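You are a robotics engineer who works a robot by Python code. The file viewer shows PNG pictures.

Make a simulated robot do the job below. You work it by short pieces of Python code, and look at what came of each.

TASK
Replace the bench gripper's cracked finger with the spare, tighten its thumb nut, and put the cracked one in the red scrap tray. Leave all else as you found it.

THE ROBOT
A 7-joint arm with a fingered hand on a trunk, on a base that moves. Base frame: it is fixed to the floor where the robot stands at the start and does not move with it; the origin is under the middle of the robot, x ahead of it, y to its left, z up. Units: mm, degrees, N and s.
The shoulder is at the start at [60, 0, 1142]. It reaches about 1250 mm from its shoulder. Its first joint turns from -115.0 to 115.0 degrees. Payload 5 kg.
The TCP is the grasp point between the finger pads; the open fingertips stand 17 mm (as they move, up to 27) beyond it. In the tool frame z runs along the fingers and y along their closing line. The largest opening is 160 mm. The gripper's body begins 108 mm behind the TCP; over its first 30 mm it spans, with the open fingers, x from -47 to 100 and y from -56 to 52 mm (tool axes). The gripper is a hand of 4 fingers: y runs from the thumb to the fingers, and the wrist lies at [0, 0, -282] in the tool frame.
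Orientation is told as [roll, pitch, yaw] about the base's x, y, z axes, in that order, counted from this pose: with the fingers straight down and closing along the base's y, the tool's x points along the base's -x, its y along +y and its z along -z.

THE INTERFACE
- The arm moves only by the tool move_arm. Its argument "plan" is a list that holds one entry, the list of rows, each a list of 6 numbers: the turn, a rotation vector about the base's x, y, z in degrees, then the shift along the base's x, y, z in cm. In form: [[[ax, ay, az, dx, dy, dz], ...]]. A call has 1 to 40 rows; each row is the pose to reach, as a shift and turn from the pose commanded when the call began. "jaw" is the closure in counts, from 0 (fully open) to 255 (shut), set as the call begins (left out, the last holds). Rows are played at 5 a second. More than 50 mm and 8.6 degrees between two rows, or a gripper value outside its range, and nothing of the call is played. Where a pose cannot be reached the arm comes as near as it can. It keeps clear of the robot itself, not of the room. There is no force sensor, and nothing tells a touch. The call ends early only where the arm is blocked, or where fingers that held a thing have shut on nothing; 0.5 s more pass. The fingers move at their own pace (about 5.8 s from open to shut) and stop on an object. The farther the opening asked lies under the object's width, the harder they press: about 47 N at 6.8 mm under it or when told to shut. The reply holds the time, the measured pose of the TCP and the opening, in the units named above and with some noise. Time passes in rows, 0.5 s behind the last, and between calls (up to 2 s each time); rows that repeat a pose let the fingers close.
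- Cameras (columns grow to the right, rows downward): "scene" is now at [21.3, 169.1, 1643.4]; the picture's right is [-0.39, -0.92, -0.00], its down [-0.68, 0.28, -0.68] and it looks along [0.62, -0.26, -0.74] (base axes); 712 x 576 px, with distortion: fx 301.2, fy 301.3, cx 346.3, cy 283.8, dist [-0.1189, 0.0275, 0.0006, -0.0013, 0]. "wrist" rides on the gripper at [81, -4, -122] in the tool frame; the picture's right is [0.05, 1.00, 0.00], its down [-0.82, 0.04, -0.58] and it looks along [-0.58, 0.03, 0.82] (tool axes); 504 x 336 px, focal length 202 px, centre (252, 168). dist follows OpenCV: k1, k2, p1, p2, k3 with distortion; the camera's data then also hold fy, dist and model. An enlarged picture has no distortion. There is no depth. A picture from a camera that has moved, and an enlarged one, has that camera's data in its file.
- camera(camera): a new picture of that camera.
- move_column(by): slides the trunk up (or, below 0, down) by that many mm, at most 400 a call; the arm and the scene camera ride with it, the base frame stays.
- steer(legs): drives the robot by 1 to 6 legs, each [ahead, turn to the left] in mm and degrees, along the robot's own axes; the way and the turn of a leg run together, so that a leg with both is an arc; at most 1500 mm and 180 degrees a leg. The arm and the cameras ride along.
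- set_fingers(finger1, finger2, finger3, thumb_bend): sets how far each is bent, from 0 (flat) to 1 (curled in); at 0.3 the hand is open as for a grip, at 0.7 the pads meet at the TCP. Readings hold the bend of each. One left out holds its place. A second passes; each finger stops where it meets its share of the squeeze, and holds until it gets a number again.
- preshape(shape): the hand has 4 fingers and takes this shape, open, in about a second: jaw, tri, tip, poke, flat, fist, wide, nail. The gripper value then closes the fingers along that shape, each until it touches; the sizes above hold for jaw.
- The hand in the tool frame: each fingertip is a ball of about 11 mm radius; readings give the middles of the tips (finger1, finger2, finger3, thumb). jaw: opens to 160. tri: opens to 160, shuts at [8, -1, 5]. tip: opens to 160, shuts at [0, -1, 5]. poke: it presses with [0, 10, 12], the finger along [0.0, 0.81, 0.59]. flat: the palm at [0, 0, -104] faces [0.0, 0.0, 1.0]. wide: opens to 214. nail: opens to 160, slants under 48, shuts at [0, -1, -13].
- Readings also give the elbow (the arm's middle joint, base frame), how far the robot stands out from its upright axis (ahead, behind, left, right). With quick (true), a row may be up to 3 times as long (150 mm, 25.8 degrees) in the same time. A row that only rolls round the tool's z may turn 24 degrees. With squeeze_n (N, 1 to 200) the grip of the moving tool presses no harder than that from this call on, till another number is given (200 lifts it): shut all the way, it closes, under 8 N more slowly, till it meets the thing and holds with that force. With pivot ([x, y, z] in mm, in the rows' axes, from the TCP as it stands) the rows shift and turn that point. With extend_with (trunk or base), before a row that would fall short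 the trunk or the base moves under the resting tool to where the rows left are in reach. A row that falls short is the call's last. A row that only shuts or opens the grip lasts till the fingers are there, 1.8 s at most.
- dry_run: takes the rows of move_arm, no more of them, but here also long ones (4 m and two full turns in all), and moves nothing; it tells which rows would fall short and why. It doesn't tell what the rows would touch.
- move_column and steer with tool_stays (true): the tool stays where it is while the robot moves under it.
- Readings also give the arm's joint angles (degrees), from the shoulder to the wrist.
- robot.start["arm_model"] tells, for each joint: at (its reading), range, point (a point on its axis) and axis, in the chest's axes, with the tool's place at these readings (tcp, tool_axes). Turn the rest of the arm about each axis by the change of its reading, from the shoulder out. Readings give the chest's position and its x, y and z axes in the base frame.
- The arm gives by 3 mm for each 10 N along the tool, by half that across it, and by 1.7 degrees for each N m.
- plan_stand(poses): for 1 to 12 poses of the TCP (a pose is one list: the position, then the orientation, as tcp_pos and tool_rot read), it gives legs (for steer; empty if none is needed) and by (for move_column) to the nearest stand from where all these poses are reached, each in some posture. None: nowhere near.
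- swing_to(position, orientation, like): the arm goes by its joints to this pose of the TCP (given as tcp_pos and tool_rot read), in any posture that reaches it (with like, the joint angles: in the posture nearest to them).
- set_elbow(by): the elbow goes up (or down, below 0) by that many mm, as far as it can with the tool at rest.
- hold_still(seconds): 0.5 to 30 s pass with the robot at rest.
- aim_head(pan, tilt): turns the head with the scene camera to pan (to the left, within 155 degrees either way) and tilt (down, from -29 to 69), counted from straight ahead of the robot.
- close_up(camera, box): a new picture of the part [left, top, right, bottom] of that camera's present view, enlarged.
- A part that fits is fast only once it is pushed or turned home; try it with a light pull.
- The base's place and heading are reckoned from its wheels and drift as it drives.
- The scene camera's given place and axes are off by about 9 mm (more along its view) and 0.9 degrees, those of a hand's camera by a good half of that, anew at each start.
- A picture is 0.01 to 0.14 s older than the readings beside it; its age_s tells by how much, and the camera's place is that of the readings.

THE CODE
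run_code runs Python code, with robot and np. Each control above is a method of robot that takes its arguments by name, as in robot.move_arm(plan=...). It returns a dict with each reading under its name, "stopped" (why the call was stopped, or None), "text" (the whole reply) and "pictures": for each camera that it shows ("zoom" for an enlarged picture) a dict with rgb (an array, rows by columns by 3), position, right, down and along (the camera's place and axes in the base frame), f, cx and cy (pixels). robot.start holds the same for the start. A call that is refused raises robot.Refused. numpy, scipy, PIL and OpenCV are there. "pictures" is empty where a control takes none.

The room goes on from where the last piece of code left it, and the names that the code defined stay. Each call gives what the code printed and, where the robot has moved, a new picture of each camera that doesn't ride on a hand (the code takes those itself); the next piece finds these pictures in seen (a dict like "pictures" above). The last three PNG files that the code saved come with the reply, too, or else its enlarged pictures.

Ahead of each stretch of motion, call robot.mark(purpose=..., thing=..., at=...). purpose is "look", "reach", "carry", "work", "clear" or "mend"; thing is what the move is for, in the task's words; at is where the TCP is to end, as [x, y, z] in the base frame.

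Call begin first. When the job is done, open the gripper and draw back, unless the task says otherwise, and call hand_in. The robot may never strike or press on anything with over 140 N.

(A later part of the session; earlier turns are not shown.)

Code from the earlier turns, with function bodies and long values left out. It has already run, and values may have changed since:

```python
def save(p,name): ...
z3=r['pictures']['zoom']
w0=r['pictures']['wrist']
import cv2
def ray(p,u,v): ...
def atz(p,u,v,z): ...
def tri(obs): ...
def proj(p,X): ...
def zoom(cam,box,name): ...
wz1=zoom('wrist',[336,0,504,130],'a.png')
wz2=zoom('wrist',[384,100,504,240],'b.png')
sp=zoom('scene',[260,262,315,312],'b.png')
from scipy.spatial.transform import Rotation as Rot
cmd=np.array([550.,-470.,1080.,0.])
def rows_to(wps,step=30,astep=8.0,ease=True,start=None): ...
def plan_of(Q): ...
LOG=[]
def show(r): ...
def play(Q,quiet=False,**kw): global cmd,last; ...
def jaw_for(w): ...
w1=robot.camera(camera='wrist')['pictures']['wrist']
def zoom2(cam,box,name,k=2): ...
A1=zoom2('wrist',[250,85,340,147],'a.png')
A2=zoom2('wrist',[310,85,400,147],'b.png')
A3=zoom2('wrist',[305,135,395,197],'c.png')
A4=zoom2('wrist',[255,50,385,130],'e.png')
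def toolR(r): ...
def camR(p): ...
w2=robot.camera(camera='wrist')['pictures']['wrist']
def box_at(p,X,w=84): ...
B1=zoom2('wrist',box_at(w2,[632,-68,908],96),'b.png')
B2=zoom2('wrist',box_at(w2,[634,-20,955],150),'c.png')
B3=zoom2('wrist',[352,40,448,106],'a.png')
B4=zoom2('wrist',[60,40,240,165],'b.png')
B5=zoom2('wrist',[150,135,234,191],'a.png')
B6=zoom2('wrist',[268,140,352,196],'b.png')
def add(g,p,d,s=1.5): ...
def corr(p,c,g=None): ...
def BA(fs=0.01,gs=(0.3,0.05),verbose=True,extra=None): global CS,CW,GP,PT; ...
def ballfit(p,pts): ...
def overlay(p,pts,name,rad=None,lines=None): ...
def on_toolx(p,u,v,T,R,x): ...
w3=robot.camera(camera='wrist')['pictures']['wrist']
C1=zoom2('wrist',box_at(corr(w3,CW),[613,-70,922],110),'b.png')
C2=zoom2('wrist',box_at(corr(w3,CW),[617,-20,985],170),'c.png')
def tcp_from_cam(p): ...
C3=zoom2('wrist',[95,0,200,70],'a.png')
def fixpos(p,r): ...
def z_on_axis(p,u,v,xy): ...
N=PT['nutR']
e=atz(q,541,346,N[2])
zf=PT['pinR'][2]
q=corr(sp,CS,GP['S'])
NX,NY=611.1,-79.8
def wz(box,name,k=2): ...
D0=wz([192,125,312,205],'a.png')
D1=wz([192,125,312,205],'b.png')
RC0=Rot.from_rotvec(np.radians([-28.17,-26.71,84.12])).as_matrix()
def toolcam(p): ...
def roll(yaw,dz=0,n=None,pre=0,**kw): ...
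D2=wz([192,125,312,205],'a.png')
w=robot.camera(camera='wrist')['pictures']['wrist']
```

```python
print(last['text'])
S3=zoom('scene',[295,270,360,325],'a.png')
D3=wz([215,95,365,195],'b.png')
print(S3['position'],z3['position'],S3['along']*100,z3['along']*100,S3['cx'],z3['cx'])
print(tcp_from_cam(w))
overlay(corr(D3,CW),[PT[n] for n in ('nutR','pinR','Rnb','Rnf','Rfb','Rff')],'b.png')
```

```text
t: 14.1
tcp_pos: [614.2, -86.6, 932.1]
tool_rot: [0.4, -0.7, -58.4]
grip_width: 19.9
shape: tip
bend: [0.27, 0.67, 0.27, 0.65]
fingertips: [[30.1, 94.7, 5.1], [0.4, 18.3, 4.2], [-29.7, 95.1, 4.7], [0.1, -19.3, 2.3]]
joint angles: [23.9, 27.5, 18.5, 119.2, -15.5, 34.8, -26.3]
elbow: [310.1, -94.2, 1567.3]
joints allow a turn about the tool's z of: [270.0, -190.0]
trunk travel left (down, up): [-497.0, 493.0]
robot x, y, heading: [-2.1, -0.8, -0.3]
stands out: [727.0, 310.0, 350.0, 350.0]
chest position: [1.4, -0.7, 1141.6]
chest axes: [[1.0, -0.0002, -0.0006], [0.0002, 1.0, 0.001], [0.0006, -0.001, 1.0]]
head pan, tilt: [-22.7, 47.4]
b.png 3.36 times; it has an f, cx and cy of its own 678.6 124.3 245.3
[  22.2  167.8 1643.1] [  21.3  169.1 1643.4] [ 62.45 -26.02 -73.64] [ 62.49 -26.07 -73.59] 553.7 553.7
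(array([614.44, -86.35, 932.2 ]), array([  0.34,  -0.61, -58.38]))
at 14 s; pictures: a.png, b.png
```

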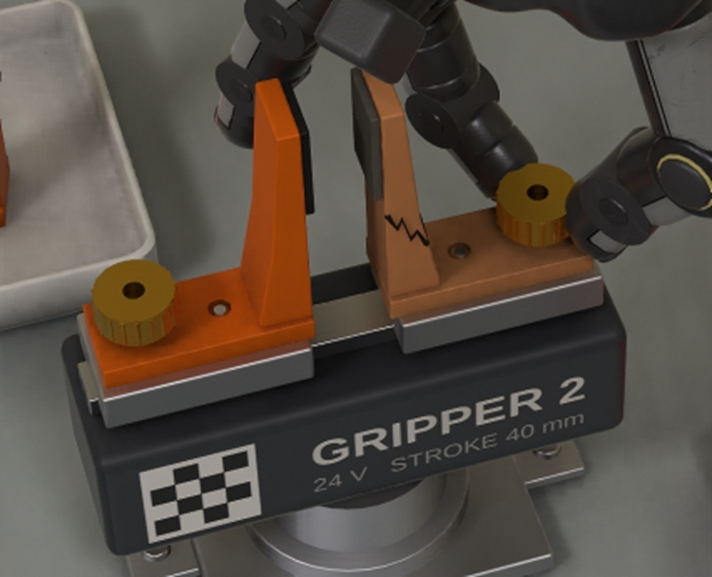

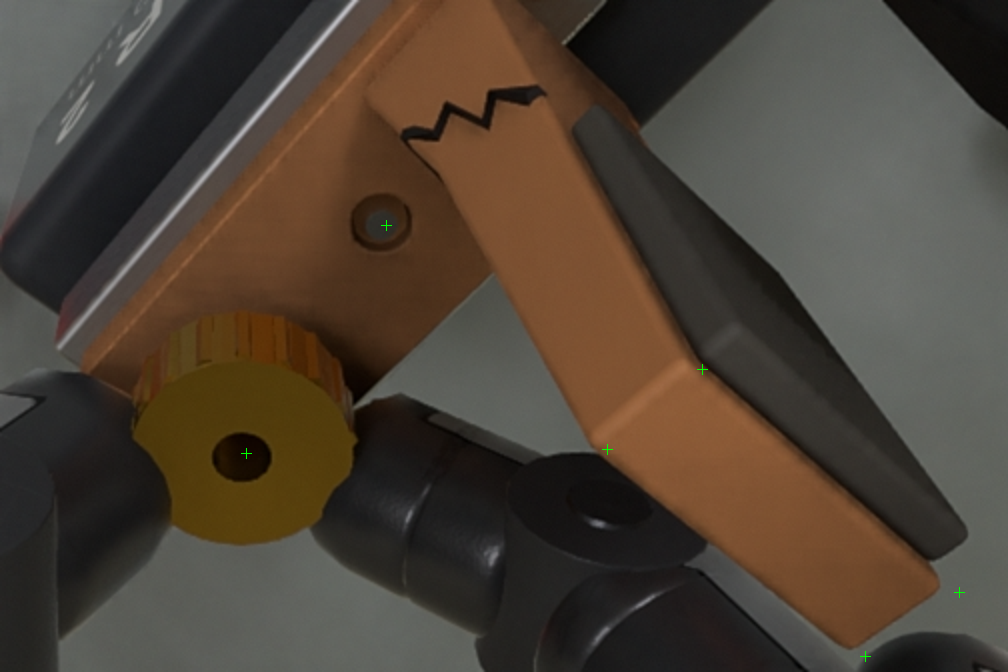

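```python
def hole_px(p,guess=(490,375),rad=130):
    im=p['rgb'].astype(float); u0,v0=int(guess[0]),int(guess[1])
    sub=im[max(0,v0-rad):v0+rad,max(0,u0-rad):u0+rad]; ou,ov=max(0,u0-rad),max(0,v0-rad)
    hsv=cv2.cvtColor(sub.astype(np.uint8),cv2.COLOR_RGB2HSV)
    gold=(hsv[...,0]>=17)&(hsv[...,0]<=28)&(hsv[...,1]>140)
    g=cv2.GaussianBlur(sub[...,1],(0,0),1); lev=np.median(g[gold])
    m=(g<0.75*lev).astype(np.uint8); m=cv2.morphologyEx(m,cv2.MORPH_CLOSE,np.ones((1,25),np.uint8))
    best=None
    for c in cv2.findContours(m,cv2.RETR_LIST,cv2.CHAIN_APPROX_NONE)[0]:
        a=cv2.contourArea(c)
        if 1200<a<6000 and len(c)>20:
            (x,y),(A,B),ang=cv2.fitEllipse(c); e=abs(np.pi*A*B/4/a-1)+abs(min(A,B)/max(A,B)-0.83)
            if best is None or e<best[0]: best=(e,x+ou+0.5,y+ov+0.5,max(A,B))
    return None if best is None else np.array(best[1:])
BOX=[192,125,312,205]
def nut_in_tool(name,z):
    p=wz(BOX,name); h=hole_px(p); X=atz(toolcam(p),h[0],h[1],z); print('hole',h,'tool',X); return p
print(hole_px(D0),hole_px(D1),hole_px(D2))
r=play([cmd],jaw=jaw_for(36))
E0=nut_in_tool('a.png',-0.2)
r=roll(-139)
E1=nut_in_tool('b.png',-0.2)
```

```text
[485.5  382.    71.73] [487.93 377.93  72.03] [495.72 319.61  75.12]
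stopped None | t 15.6 tcp [611.9, -78.1, 933.4] rot [0.0, -0.1, -57.9] w 37.1 
 tips [[29.7, 122.5, -13.7], [-0.3, 28.8, 6.3], [-30.8, 122.2, -12.9], [-0.4, -29.7, 3.5]] bend [0.03, 0.61, 0.03, 0.61] 
 q [23.9, 27.5, 18.9, 119.1, -15.1, 35.5, -26.6] elbow [307.4, -93.9, 1566.2] chest [0.4, -0.2, 1140.7]
a.png 4.20 times; it has an f, cx and cy of its own 848.3 252.0 180.6
hole [475.66 381.66  72.35] tool [ 0.03 -0.94 -0.2 ]
stopped None | t 16.9 tcp [610.5, -79.4, 933.0] rot [0.0, -0.2, -139.3] w 36.7 
 tips [[30.4, 125.2, -14.5], [-0.3, 28.8, 6.3], [-30.7, 124.2, -15.0], [-0.4, -29.7, 3.5]] bend [0.02, 0.61, 0.02, 0.61] 
 q [7.4, 26.4, -0.9, 119.1, 0.6, 34.8, 40.7] elbow [318.9, -33.3, 1570.6] chest [0.2, -0.3, 1141.0]
b.png 4.20 times; it has an f, cx and cy of its own 848.3 252.0 180.6
hole [486.81 387.4   72.37] tool [-0.55  0.11 -0.2 ]
at 17 s; pictures: scene, a.png, b.png
```

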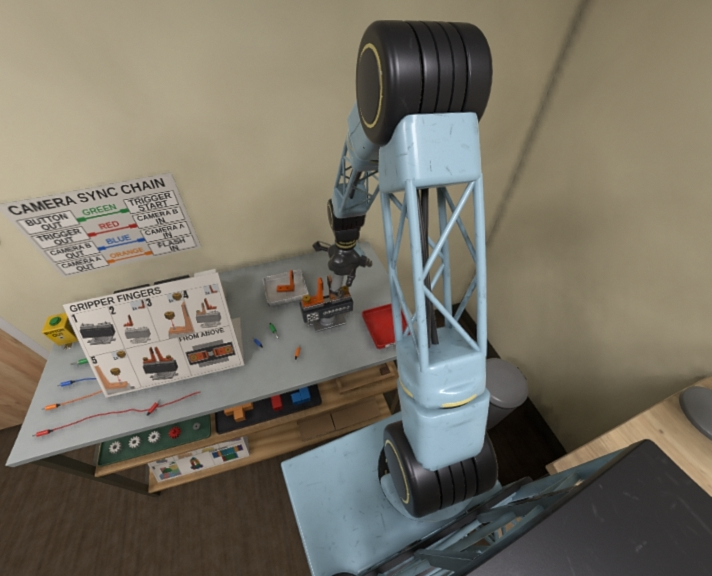

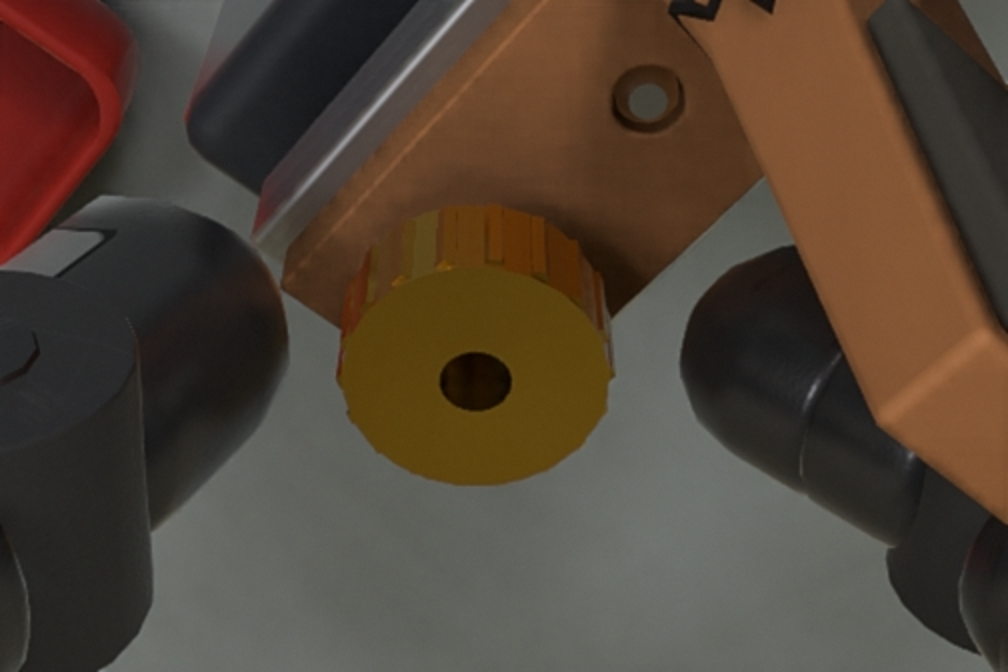

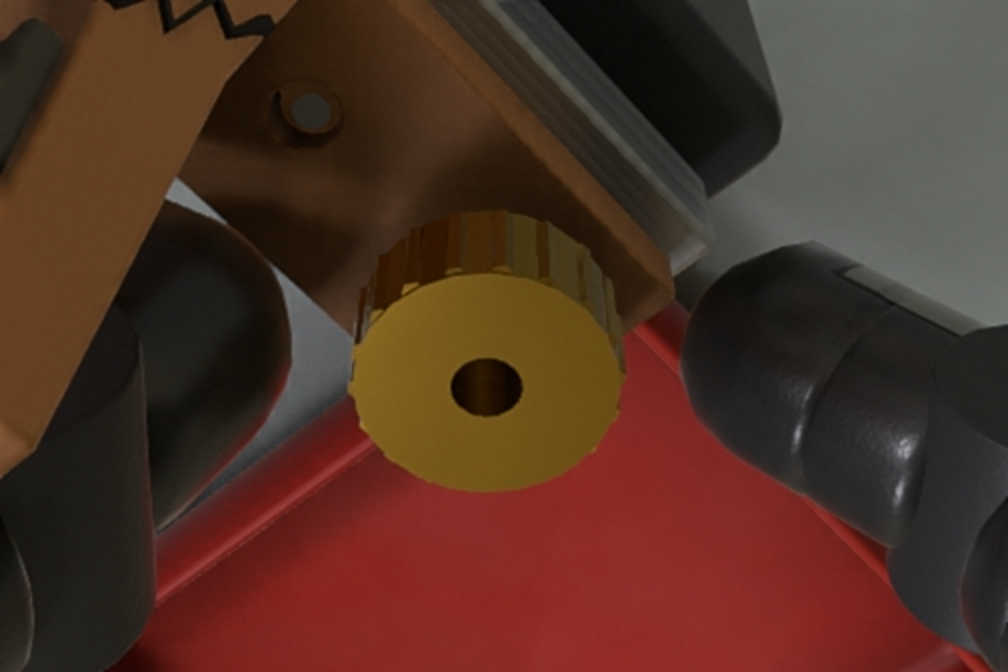

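```python
r=roll(-54,n=6,pre=1,jaw=255,squeeze_n=12)
E2=nut_in_tool('a.png',-0.7)
S4=zoom('scene',[295,270,360,325],'b.png')
def shift(pa,pb,box):
    x0,y0,x1,y1=box; a=cv2.cvtColor(pa['rgb'],cv2.COLOR_RGB2GRAY).astype(np.float32); b=cv2.cvtColor(pb['rgb'],cv2.COLOR_RGB2GRAY).astype(np.float32)
    m=30; X0,Y0=max(0,x0-m),max(0,y0-m)
    c=cv2.matchTemplate(b[Y0:y1+m,X0:x1+m],a[y0:y1,x0:x1],cv2.TM_CCOEFF_NORMED); j,i=np.unravel_index(c.argmax(),c.shape)
    def sub(l,mid,rr): return 0.5*(l-rr)/(l-2*mid+rr)
    dx=sub(*c[j,i-1:i+2]) if 0<i<c.shape[1]-1 else 0; dy=sub(*c[j-1:j+2,i]) if 0<j<c.shape[0]-1 else 0
    return np.array([X0+i+dx-x0,Y0+j+dy-y0,c.max()])
def rise(S):
    a=shift(z3,S,(522,178,556,208)); b=shift(z3,S,(400,380,600,470)); print('nut',a,'ref',b)
    q=corr(z3,CS); k=(proj(q,PT['nutR']+[0,0,1])-proj(q,PT['nutR']))
    print('rise mm',(a-b)[1]/k[1],k)
rise(S3); rise(S4)
```

```text
stopped None | t 19.8 tcp [613.5, -82.4, 933.5] rot [0.5, -0.3, -53.9] w 20.9 
 tips [[29.9, 94.9, 4.7], [-0.3, 20.4, 5.6], [-30.2, 94.5, 4.8], [-0.3, -23.1, 3.0]] bend [0.27, 0.65, 0.27, 0.64] 
 q [25.7, 27.8, 20.8, 119.2, -16.7, 35.3, -29.5] elbow [311.1, -103.4, 1567.0] chest [0.8, -1.4, 1143.1]
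a.png 4.20 times; it has an f, cx and cy of its own 848.3 252.0 180.6
hole [478.8  343.31  73.15] tool [ 4.55 -0.89 -0.7 ]
nut [-1.8  -0.54  0.98] ref [-1.45  0.08  0.98]
rise mm 0.285119751133271 [ 0.02 -2.19]
nut [-1.43  0.7   0.98] ref [-1.37  1.71  0.98]
rise mm 0.4598264317596556 [ 0.02 -2.19]
at 20 s; pictures: scene, a.png, b.png
```

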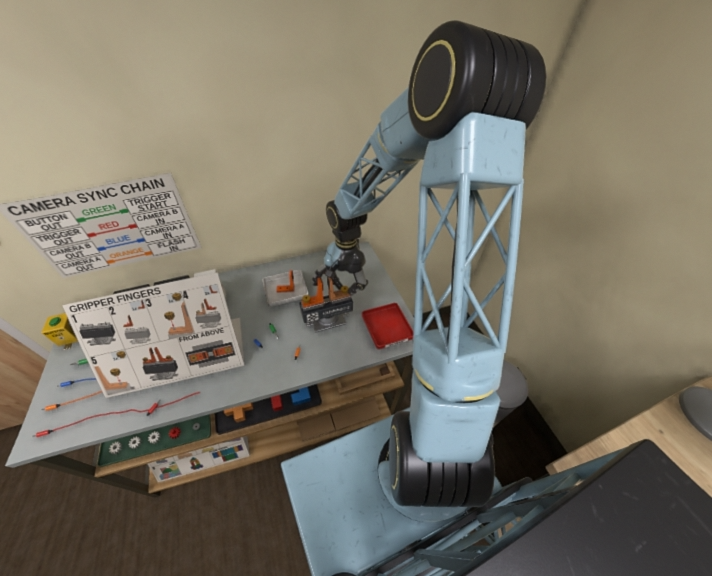

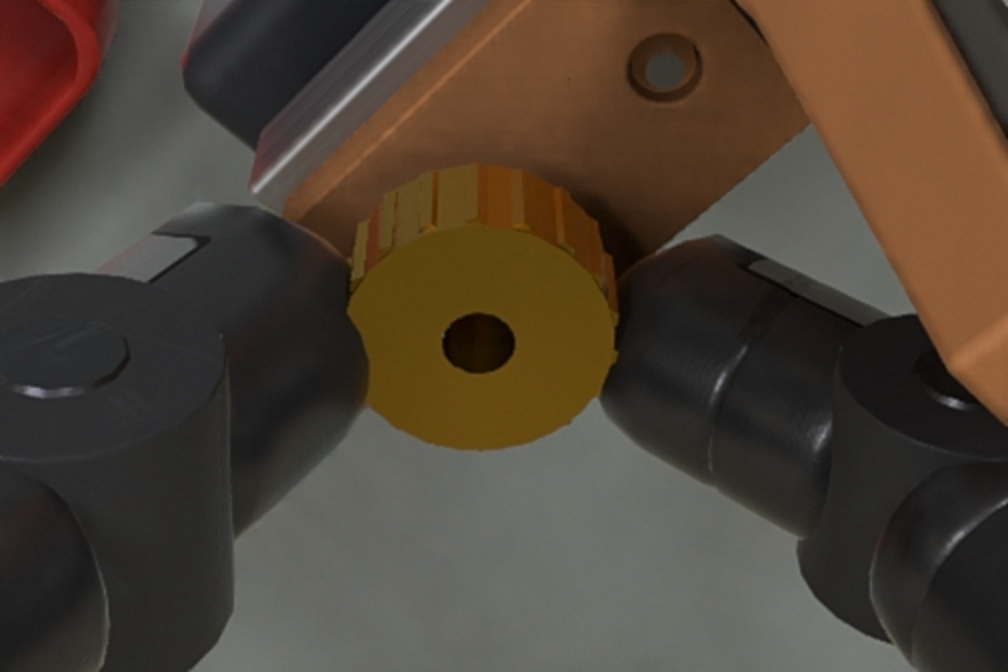

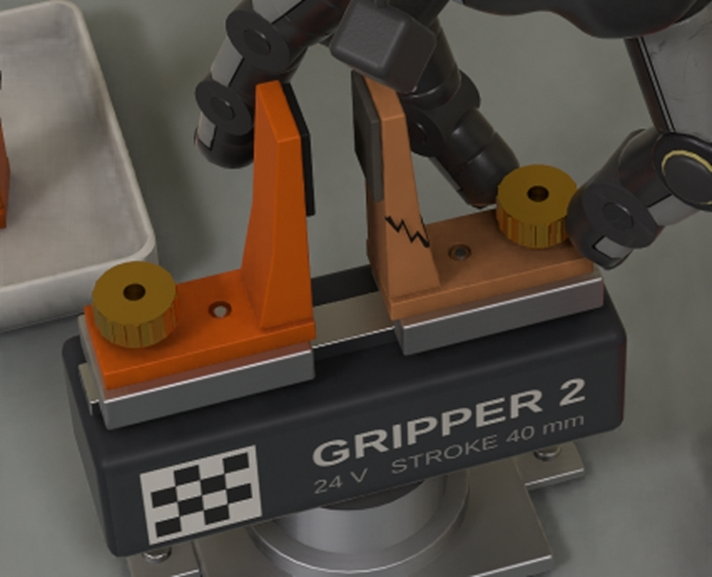

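```python
def line(to,n,pre=0,e=0.5,**kw):
    u=np.arange(1,n+1)/n; u=(1-e)*u+e*(3*u*u-2*u**3)
    return play([cmd.copy() for i in range(pre)]+[cmd+(np.array(to,float)-cmd)*x for x in u],**kw)
r=roll(-139,pre=1,jaw=jaw_for(36))
E3=nut_in_tool('a.png',0.3)
r=line([NX,NY,934,-54],13,pre=1,jaw=255,squeeze_n=12)
E4=nut_in_tool('b.png',0.5)
S5=zoom('scene',[295,270,360,325],'c.png'); rise(S5)
```

```text
stopped None | t 22.1 tcp [612.2, -78.0, 933.0] rot [-0.1, 0.0, -139.2] w 36.8 
 tips [[30.5, 122.3, -12.3], [-0.1, 28.1, 6.1], [-30.3, 122.8, -12.3], [-0.2, -30.9, 3.4]] bend [0.03, 0.61, 0.03, 0.61] 
 q [7.1, 26.4, -1.3, 119.1, 1.2, 34.5, 40.1] elbow [318.7, -34.1, 1568.4] chest [0.5, -0.2, 1142.7]
a.png 4.20 times; it has an f, cx and cy of its own 848.3 252.0 180.6
hole [488.35 398.45  71.61] tool [-2.13  0.34  0.3 ]
stopped None | t 26.1 tcp [612.5, -81.1, 935.4] rot [0.6, -0.5, -54.3] w 19.0 
 tips [[29.7, 93.6, 4.7], [-0.3, 21.0, 7.1], [-29.7, 94.8, 4.8], [0.2, -22.7, 4.5]] bend [0.27, 0.65, 0.27, 0.65] 
 q [25.3, 27.6, 20.3, 119.2, -16.2, 35.1, -29.4] elbow [307.6, -101.1, 1565.1] chest [0.6, -0.7, 1142.5]
b.png 4.20 times; it has an f, cx and cy of its own 848.3 252.0 180.6
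hole [480.57 348.48  73.14] tool [ 3.2  -0.67  0.5 ]
nut [-1.18 -0.89  0.99] ref [-1.25  0.7   0.98]
rise mm 0.7243847447355285 [ 0.02 -2.19]
at 26 s; pictures: scene, a.png, b.png, c.png
```

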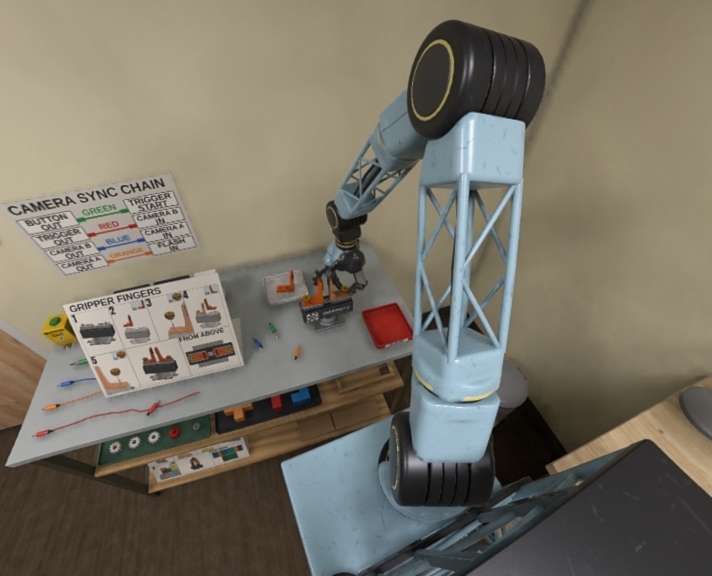

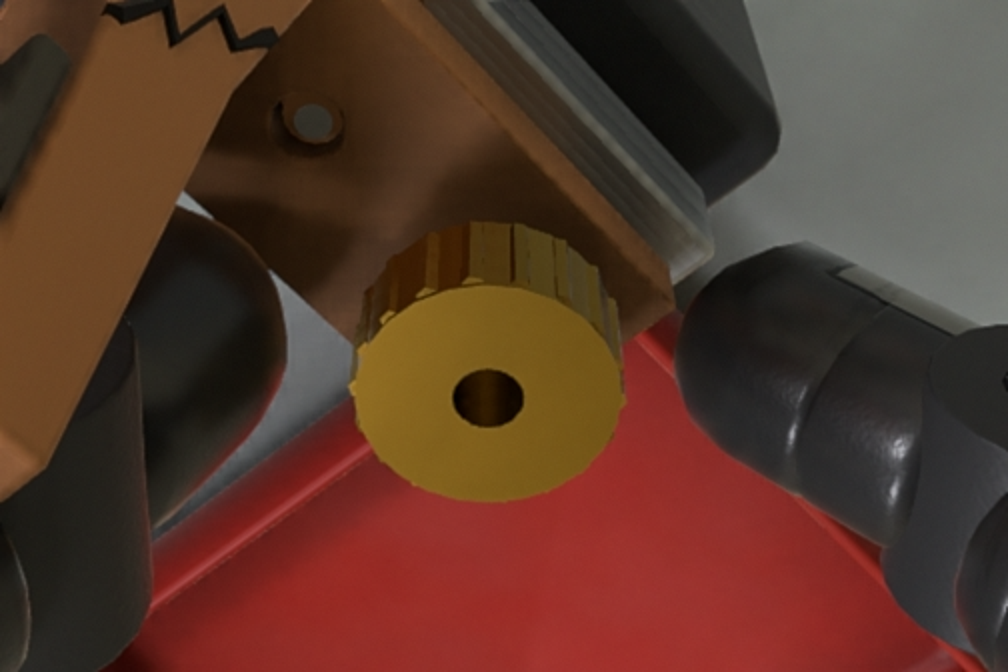

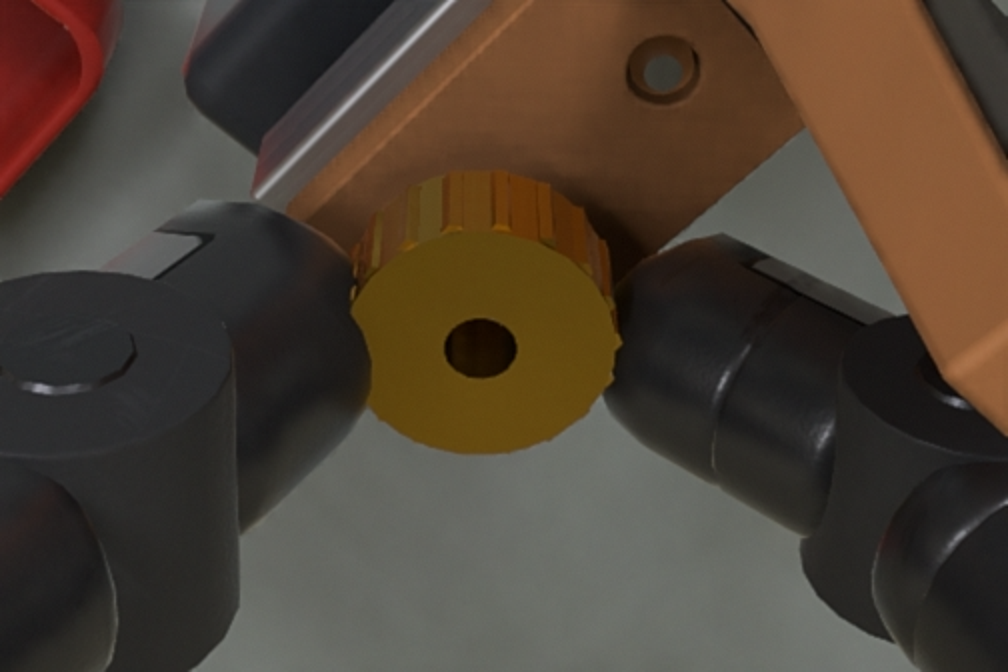

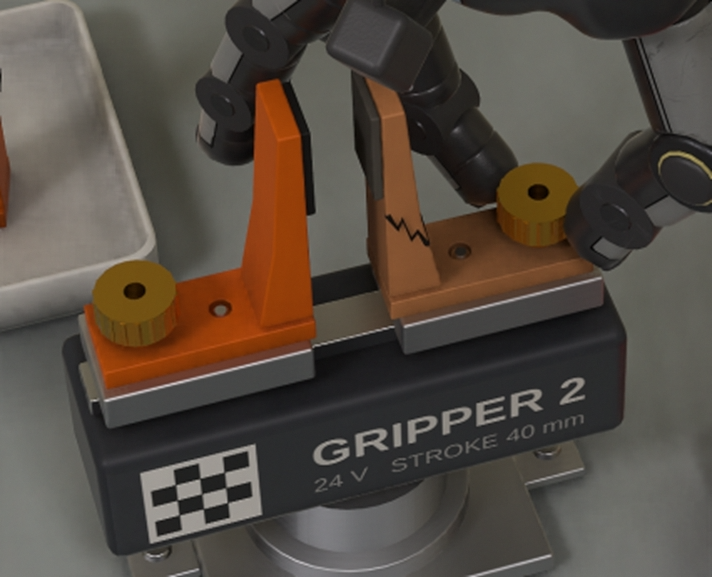

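```python
S6=zoom2('scene',[330,277,360,301],'a.png',1)
print(last['text'])
q=corr(S6,CS); T=np.array(last['tcp_pos']); R=toolR(last)
ax=PT['nutL']-PT['nutR']; ax[2]=0; ax/=np.linalg.norm(ax); lat=np.array([ax[1],-ax[0],0]); print(ax,lat,np.degrees(np.arctan2(ax[1],ax[0])))
N0=np.r_[PT['nutR'][:2],915.3]
foot=[N0+a*ax+b*lat for a,b in((-12,-14),(-12,14),(52,14),(52,-14),(-12,-14))]
overlay(q,[T+R@t for t in last['fingertips']],'b.png',11,[foot])
```

```text
a.png 13.36 times; it has an f, cx and cy of its own 4023.6 373.2 219.3
t: 26.1
tcp_pos: [612.5, -81.1, 935.4]
tool_rot: [0.6, -0.5, -54.3]
grip_width: 19.0
shape: tip
bend: [0.27, 0.65, 0.27, 0.65]
fingertips: [[29.7, 93.6, 4.7], [-0.3, 21.0, 7.1], [-29.7, 94.8, 4.8], [0.2, -22.7, 4.5]]
joint angles: [25.3, 27.6, 20.3, 119.2, -16.2, 35.1, -29.4]
elbow: [307.6, -101.1, 1565.1]
joints allow a turn about the tool's z of: [270.0, -180.0]
trunk travel left (down, up): [-497.0, 493.0]
robot x, y, heading: [-2.1, -0.8, -0.3]
stands out: [724.0, 310.0, 350.0, 350.0]
chest position: [0.6, -0.7, 1142.5]
chest axes: [[1.0, -0.0004, -0.0001], [0.0004, 1.0, 0.0003], [0.0001, -0.0003, 1.0]]
head pan, tilt: [-22.7, 47.4]
[0.08 1.   0.  ] [ 1.   -0.08  0.  ] 85.51615381079226
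at 26 s; pictures: a.png, b.png
```

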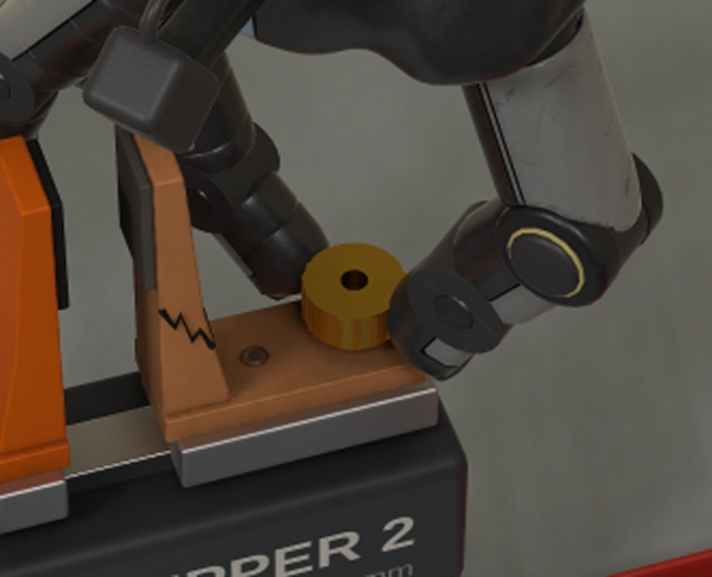

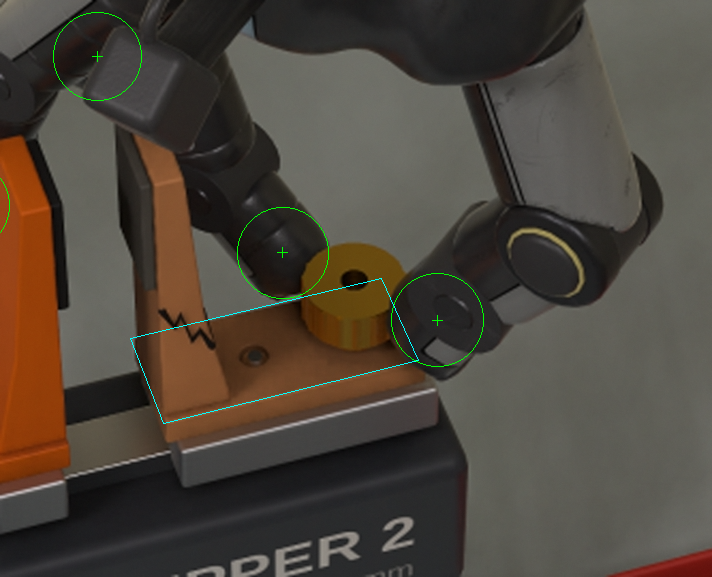

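```python
r=roll(-139,n=5,pre=1,jaw=jaw_for(34))
E5=nut_in_tool('a.png',1.0)
r=roll(-74,n=5,pre=1,jaw=255,squeeze_n=12)
E6=nut_in_tool('b.png',0.8)
S5=zoom('scene',[295,270,360,325],'c.png'); rise(S5)
```

```text
stopped None | t 28.4 tcp [611.7, -77.9, 934.3] rot [0.0, 0.0, -139.3] w 34.2 
 tips [[29.2, 124.9, -15.4], [-0.1, 28.1, 5.9], [-29.8, 123.3, -14.9], [0.1, -30.1, 4.0]] bend [0.02, 0.62, 0.02, 0.62] 
 q [8.2, 26.2, 0.0, 119.1, 0.0, 34.8, 41.1] elbow [316.0, -35.6, 1571.8] chest [-0.2, -0.0, 1142.3]
a.png 4.20 times; it has an f, cx and cy of its own 848.3 252.0 180.6
hole [482.62 383.31  71.84] tool [-0.96 -0.25  1.  ]
stopped None | t 30.6 tcp [611.2, -77.6, 934.1] rot [0.1, -0.2, -73.7] w 19.8 
 tips [[30.4, 101.1, 3.3], [0.3, 18.9, 5.6], [-29.7, 97.5, 4.7], [-0.2, -21.9, 4.3]] bend [0.19, 0.66, 0.24, 0.65] 
 q [21.1, 26.9, 15.6, 119.3, -12.5, 35.2, -13.1] elbow [308.3, -83.5, 1566.5] chest [-0.1, 0.3, 1142.3]
b.png 4.20 times; it has an f, cx and cy of its own 848.3 252.0 180.6
hole [482.2  384.47  72.31] tool [-0.95 -0.29  0.8 ]
nut [ 0.55 -3.05  0.96] ref [ 0.62 -1.02  0.98]
rise mm 0.9232870280249268 [ 0.02 -2.19]
at 31 s; pictures: scene, a.png, b.png, c.png
```

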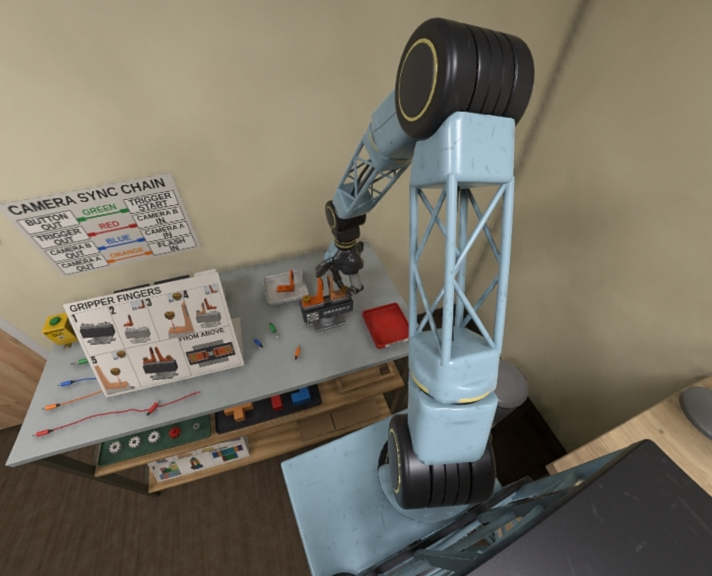

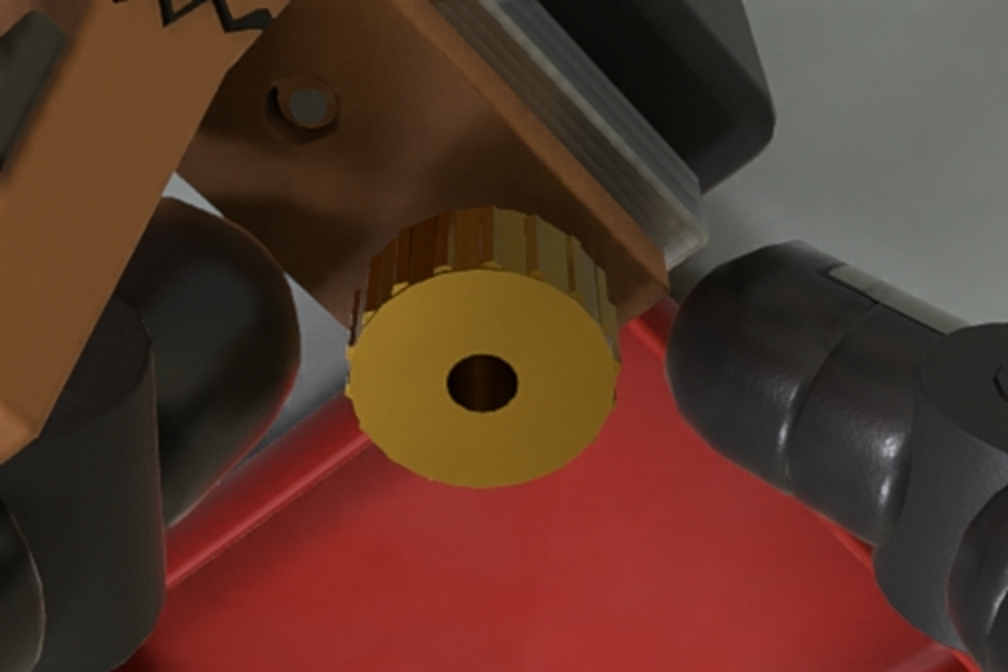

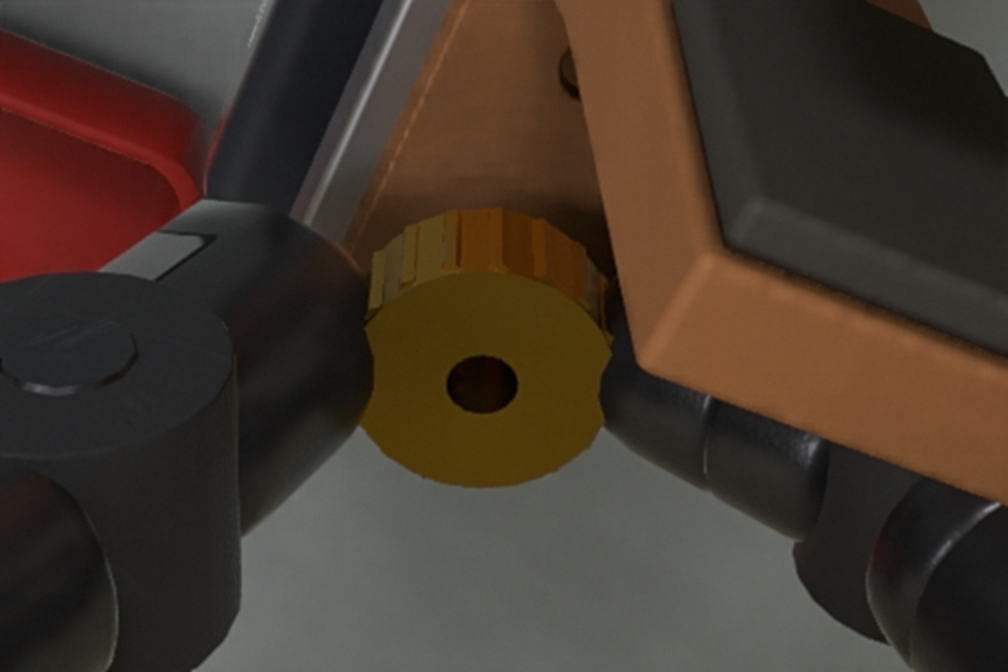

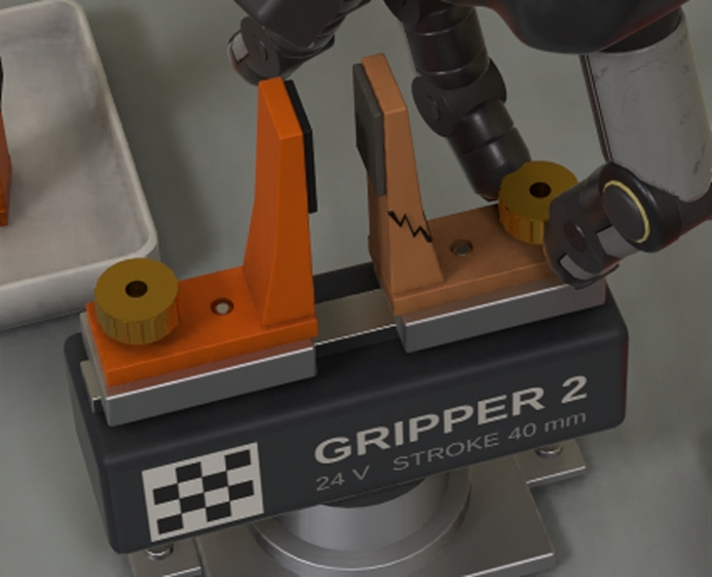

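```python
def rise_now(name='c.png'):
    vals=[]
    for i in range(2):
        S=zoom('scene',[295,270,360,325],name)
        a=shift(z3,S,(524,180,554,206)); b=shift(z3,S,(400,380,600,470)); vals.append([(a-b)[1]/-2.19,(a-b)[0]/3.3,a[2]])
    return np.mean(vals,axis=0)
def stroke(yaw,dz,n,**kw):
    s=np.sign(yaw-cmd[3]); a=cmd+np.array([0,0,dz,8*s])
    Q=[cmd.copy(),a]+[a+np.array([0,0,0,yaw-a[3]])*(i+1)/n for i in range(n)]
    return play(Q,quiet=True,**kw)
YA,YB=-139,-66
RISE=[0.92]; turned=315
def unscrew(k,first_dz=-0.8):
    global turned
    for i in range(k):
        r=stroke(YA,first_dz if i==0 else -0.8,3,jaw=jaw_for(34))
        if r['stopped']: return
        r=stroke(YB,1.0,4,jaw=255,squeeze_n=12); turned+=YB-YA
        if r['stopped']: return
        h=rise_now(); p=wz(BOX,'b.png')
        print(turned,'rise',h,'hole',hole_px(p),'w',r['grip_width'],'cmd z',cmd[2],r['tcp_pos'],r['tool_rot'],'t',r['t'])
        d=h[0]-RISE[-1]; RISE.append(h[0])
        if abs(d-0.2)>0.17 or h[2]<0.8: print('change'); return
unscrew(4,-0.3)
```

```text
b.png 4.20 times; it has an f, cx and cy of its own 848.3 252.0 180.6
388 rise [1.09 0.01 0.98] hole [482.04 377.57  71.74] w 19.9 cmd z 934.7 [611.3, -78.1, 934.7] [0.1, -0.1, -66.0] t 36.4
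b.png 4.20 times; it has an f, cx and cy of its own 848.3 252.0 180.6
461 rise [ 1.26 -0.03  0.98] hole [482.09 386.27  72.09] w 18.7 cmd z 934.9000000000001 [611.2, -77.9, 934.7] [-0.1, 0.0, -65.7] t 41.9
b.png 4.20 times; it has an f, cx and cy of its own 848.3 252.0 180.6
534 rise [1.57 0.06 0.98] hole [484.66 383.88  72.11] w 20.8 cmd z 935.1000000000001 [609.4, -78.6, 935.0] [0.0, -0.2, -65.8] t 46.7
b.png 4.20 times; it has an f, cx and cy of its own 848.3 252.0 180.6
607 rise [1.69 0.09 0.99] hole [483.06 382.47  72.24] w 20.5 cmd z 935.3000000000002 [609.6, -78.7, 935.3] [0.0, -0.3, -65.6] t 51.5
at 52 s; pictures: scene, c.png, b.png
```

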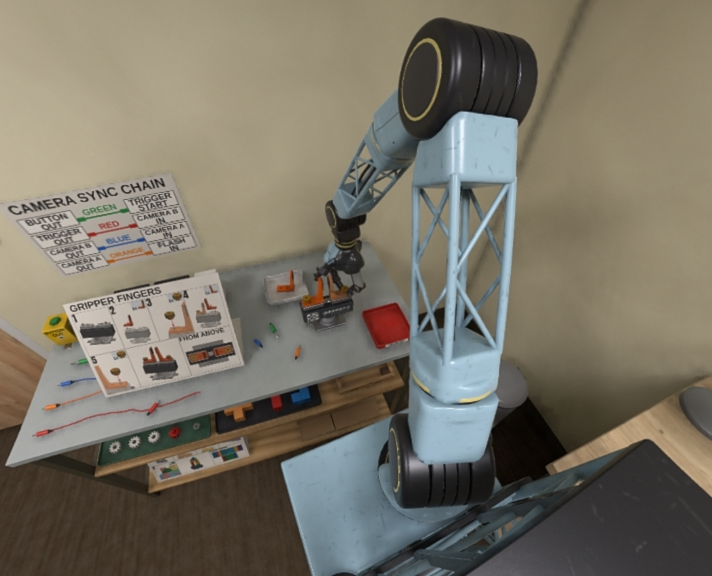

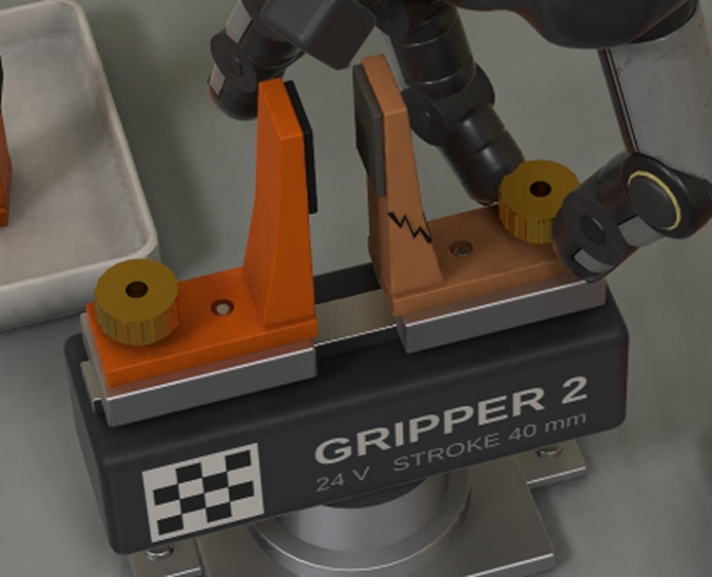

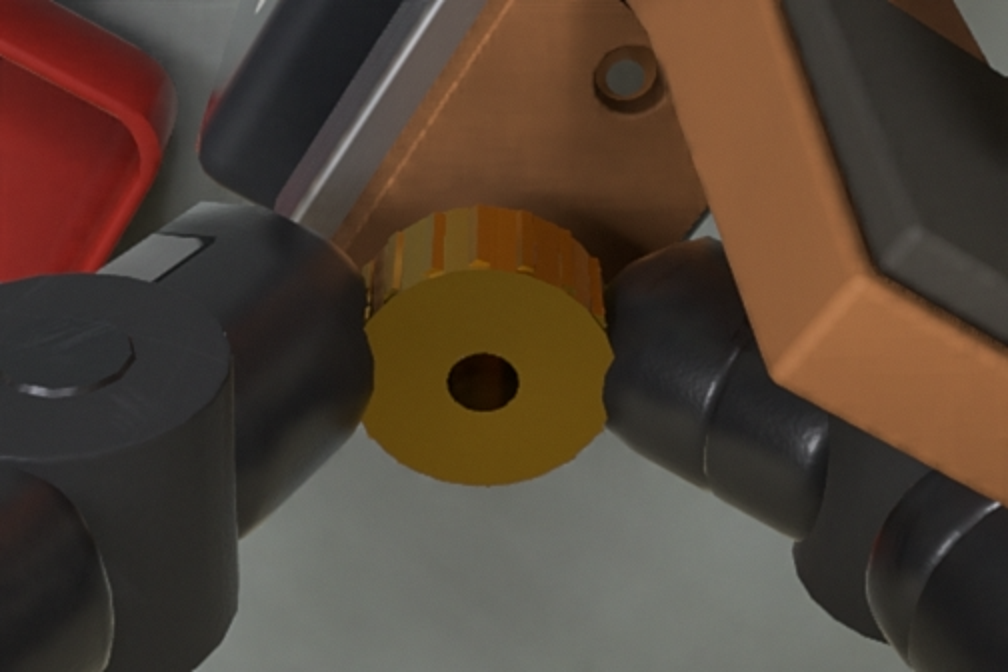

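```python
YB=-63
unscrew(7)
```

```text
b.png 4.20 times; it has an f, cx and cy of its own 848.3 252.0 180.6
683 rise [1.84 0.01 0.99] hole [478.73 393.16  72.54] w 20.7 cmd z 935.5000000000002 [611.1, -77.8, 935.2] [0.1, -0.4, -62.4] t 56.3
b.png 4.20 times; it has an f, cx and cy of its own 848.3 252.0 180.6
759 rise [2.17 0.1  0.99] hole [481.08 382.25  71.86] w 19.9 cmd z 935.7000000000003 [611.3, -77.9, 935.2] [0.1, 0.1, -62.7] t 61.3
b.png 4.20 times; it has an f, cx and cy of its own 848.3 252.0 180.6
835 rise [2.27 0.06 0.98] hole [487.33 379.98  71.97] w 21.5 cmd z 935.9000000000003 [609.7, -79.2, 935.7] [-0.1, -0.1, -62.5] t 66.2
b.png 4.20 times; it has an f, cx and cy of its own 848.3 252.0 180.6
911 rise [ 2.53 -0.01  0.99] hole [483.01 380.93  72.39] w 19.4 cmd z 936.1000000000004 [611.3, -79.8, 936.4] [0.0, -0.3, -63.1] t 71.2
b.png 4.20 times; it has an f, cx and cy of its own 848.3 252.0 180.6
987 rise [2.74 0.11 0.98] hole [488.15 383.47  71.97] w 19.3 cmd z 936.3000000000004 [610.6, -79.3, 935.8] [0.0, -0.2, -62.8] t 76.3
b.png 4.20 times; it has an f, cx and cy of its own 848.3 252.0 180.6
1063 rise [2.98 0.07 0.99] hole [480.9  389.27  72.04] w 19.8 cmd z 936.5000000000005 [610.4, -78.3, 936.6] [-0.1, -0.2, -62.7] t 81.3
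b.png 4.20 times; it has an f, cx and cy of its own 848.3 252.0 180.6
1139 rise [3.17 0.03 0.99] hole [481.6  386.12  72.05] w 20.2 cmd z 936.7000000000005 [609.7, -78.4, 936.5] [0.1, -0.2, -62.7] t 87.1
at 87 s; pictures: scene, c.png, b.png
```

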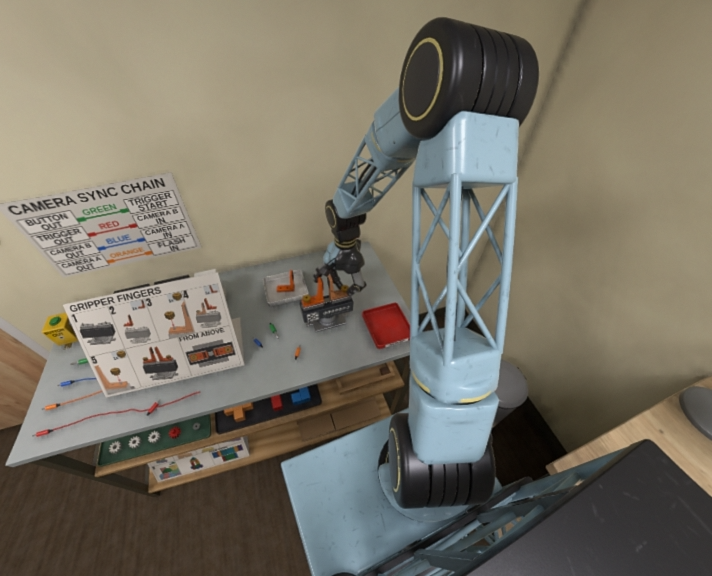

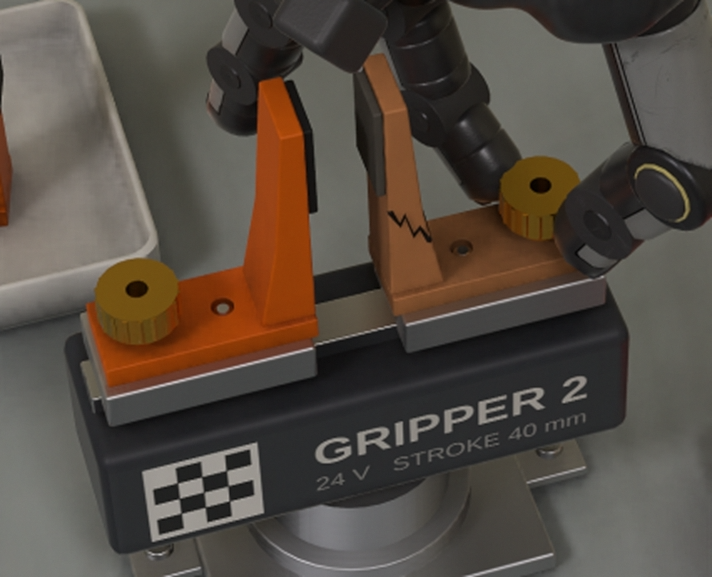

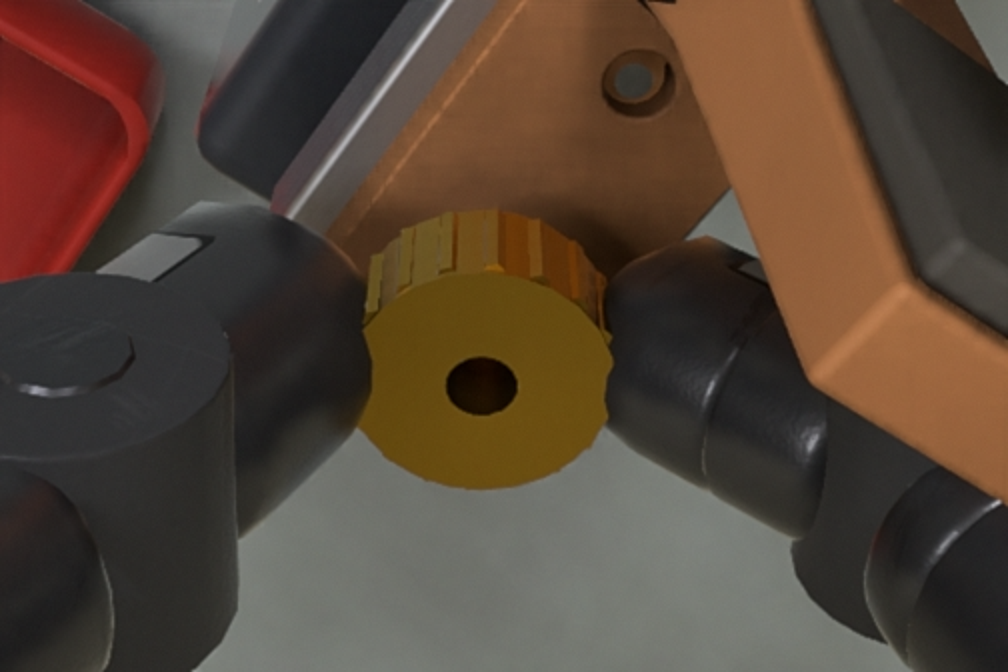

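```python
YB=-57
unscrew(2)
```

```text
b.png 4.20 times; it has an f, cx and cy of its own 848.3 252.0 180.6
1221 rise [3.28 0.01 0.99] hole [481.05 381.39  72.7 ] w 19.0 cmd z 936.9000000000005 [610.8, -79.5, 936.7] [0.1, -0.2, -57.0] t 92.8
Traceback (most recent call last):
  File "code30", line 2, in <module>
    unscrew(2)
    ~~~~~~~^^^
  File "code28", line 16, in unscrew
    r=stroke(YA,first_dz if i==0 else -0.8,3,jaw=jaw_for(34))
  File "code28", line 10, in stroke
    return play(Q,quiet=True,**kw)
  File "code8", line 7, in play
    r=robot.move_arm(plan=plan_of(Q),**kw)
Refused: row 3 steps farther than a row can; nothing moved
at 93 s; pictures: scene, c.png, b.png
```

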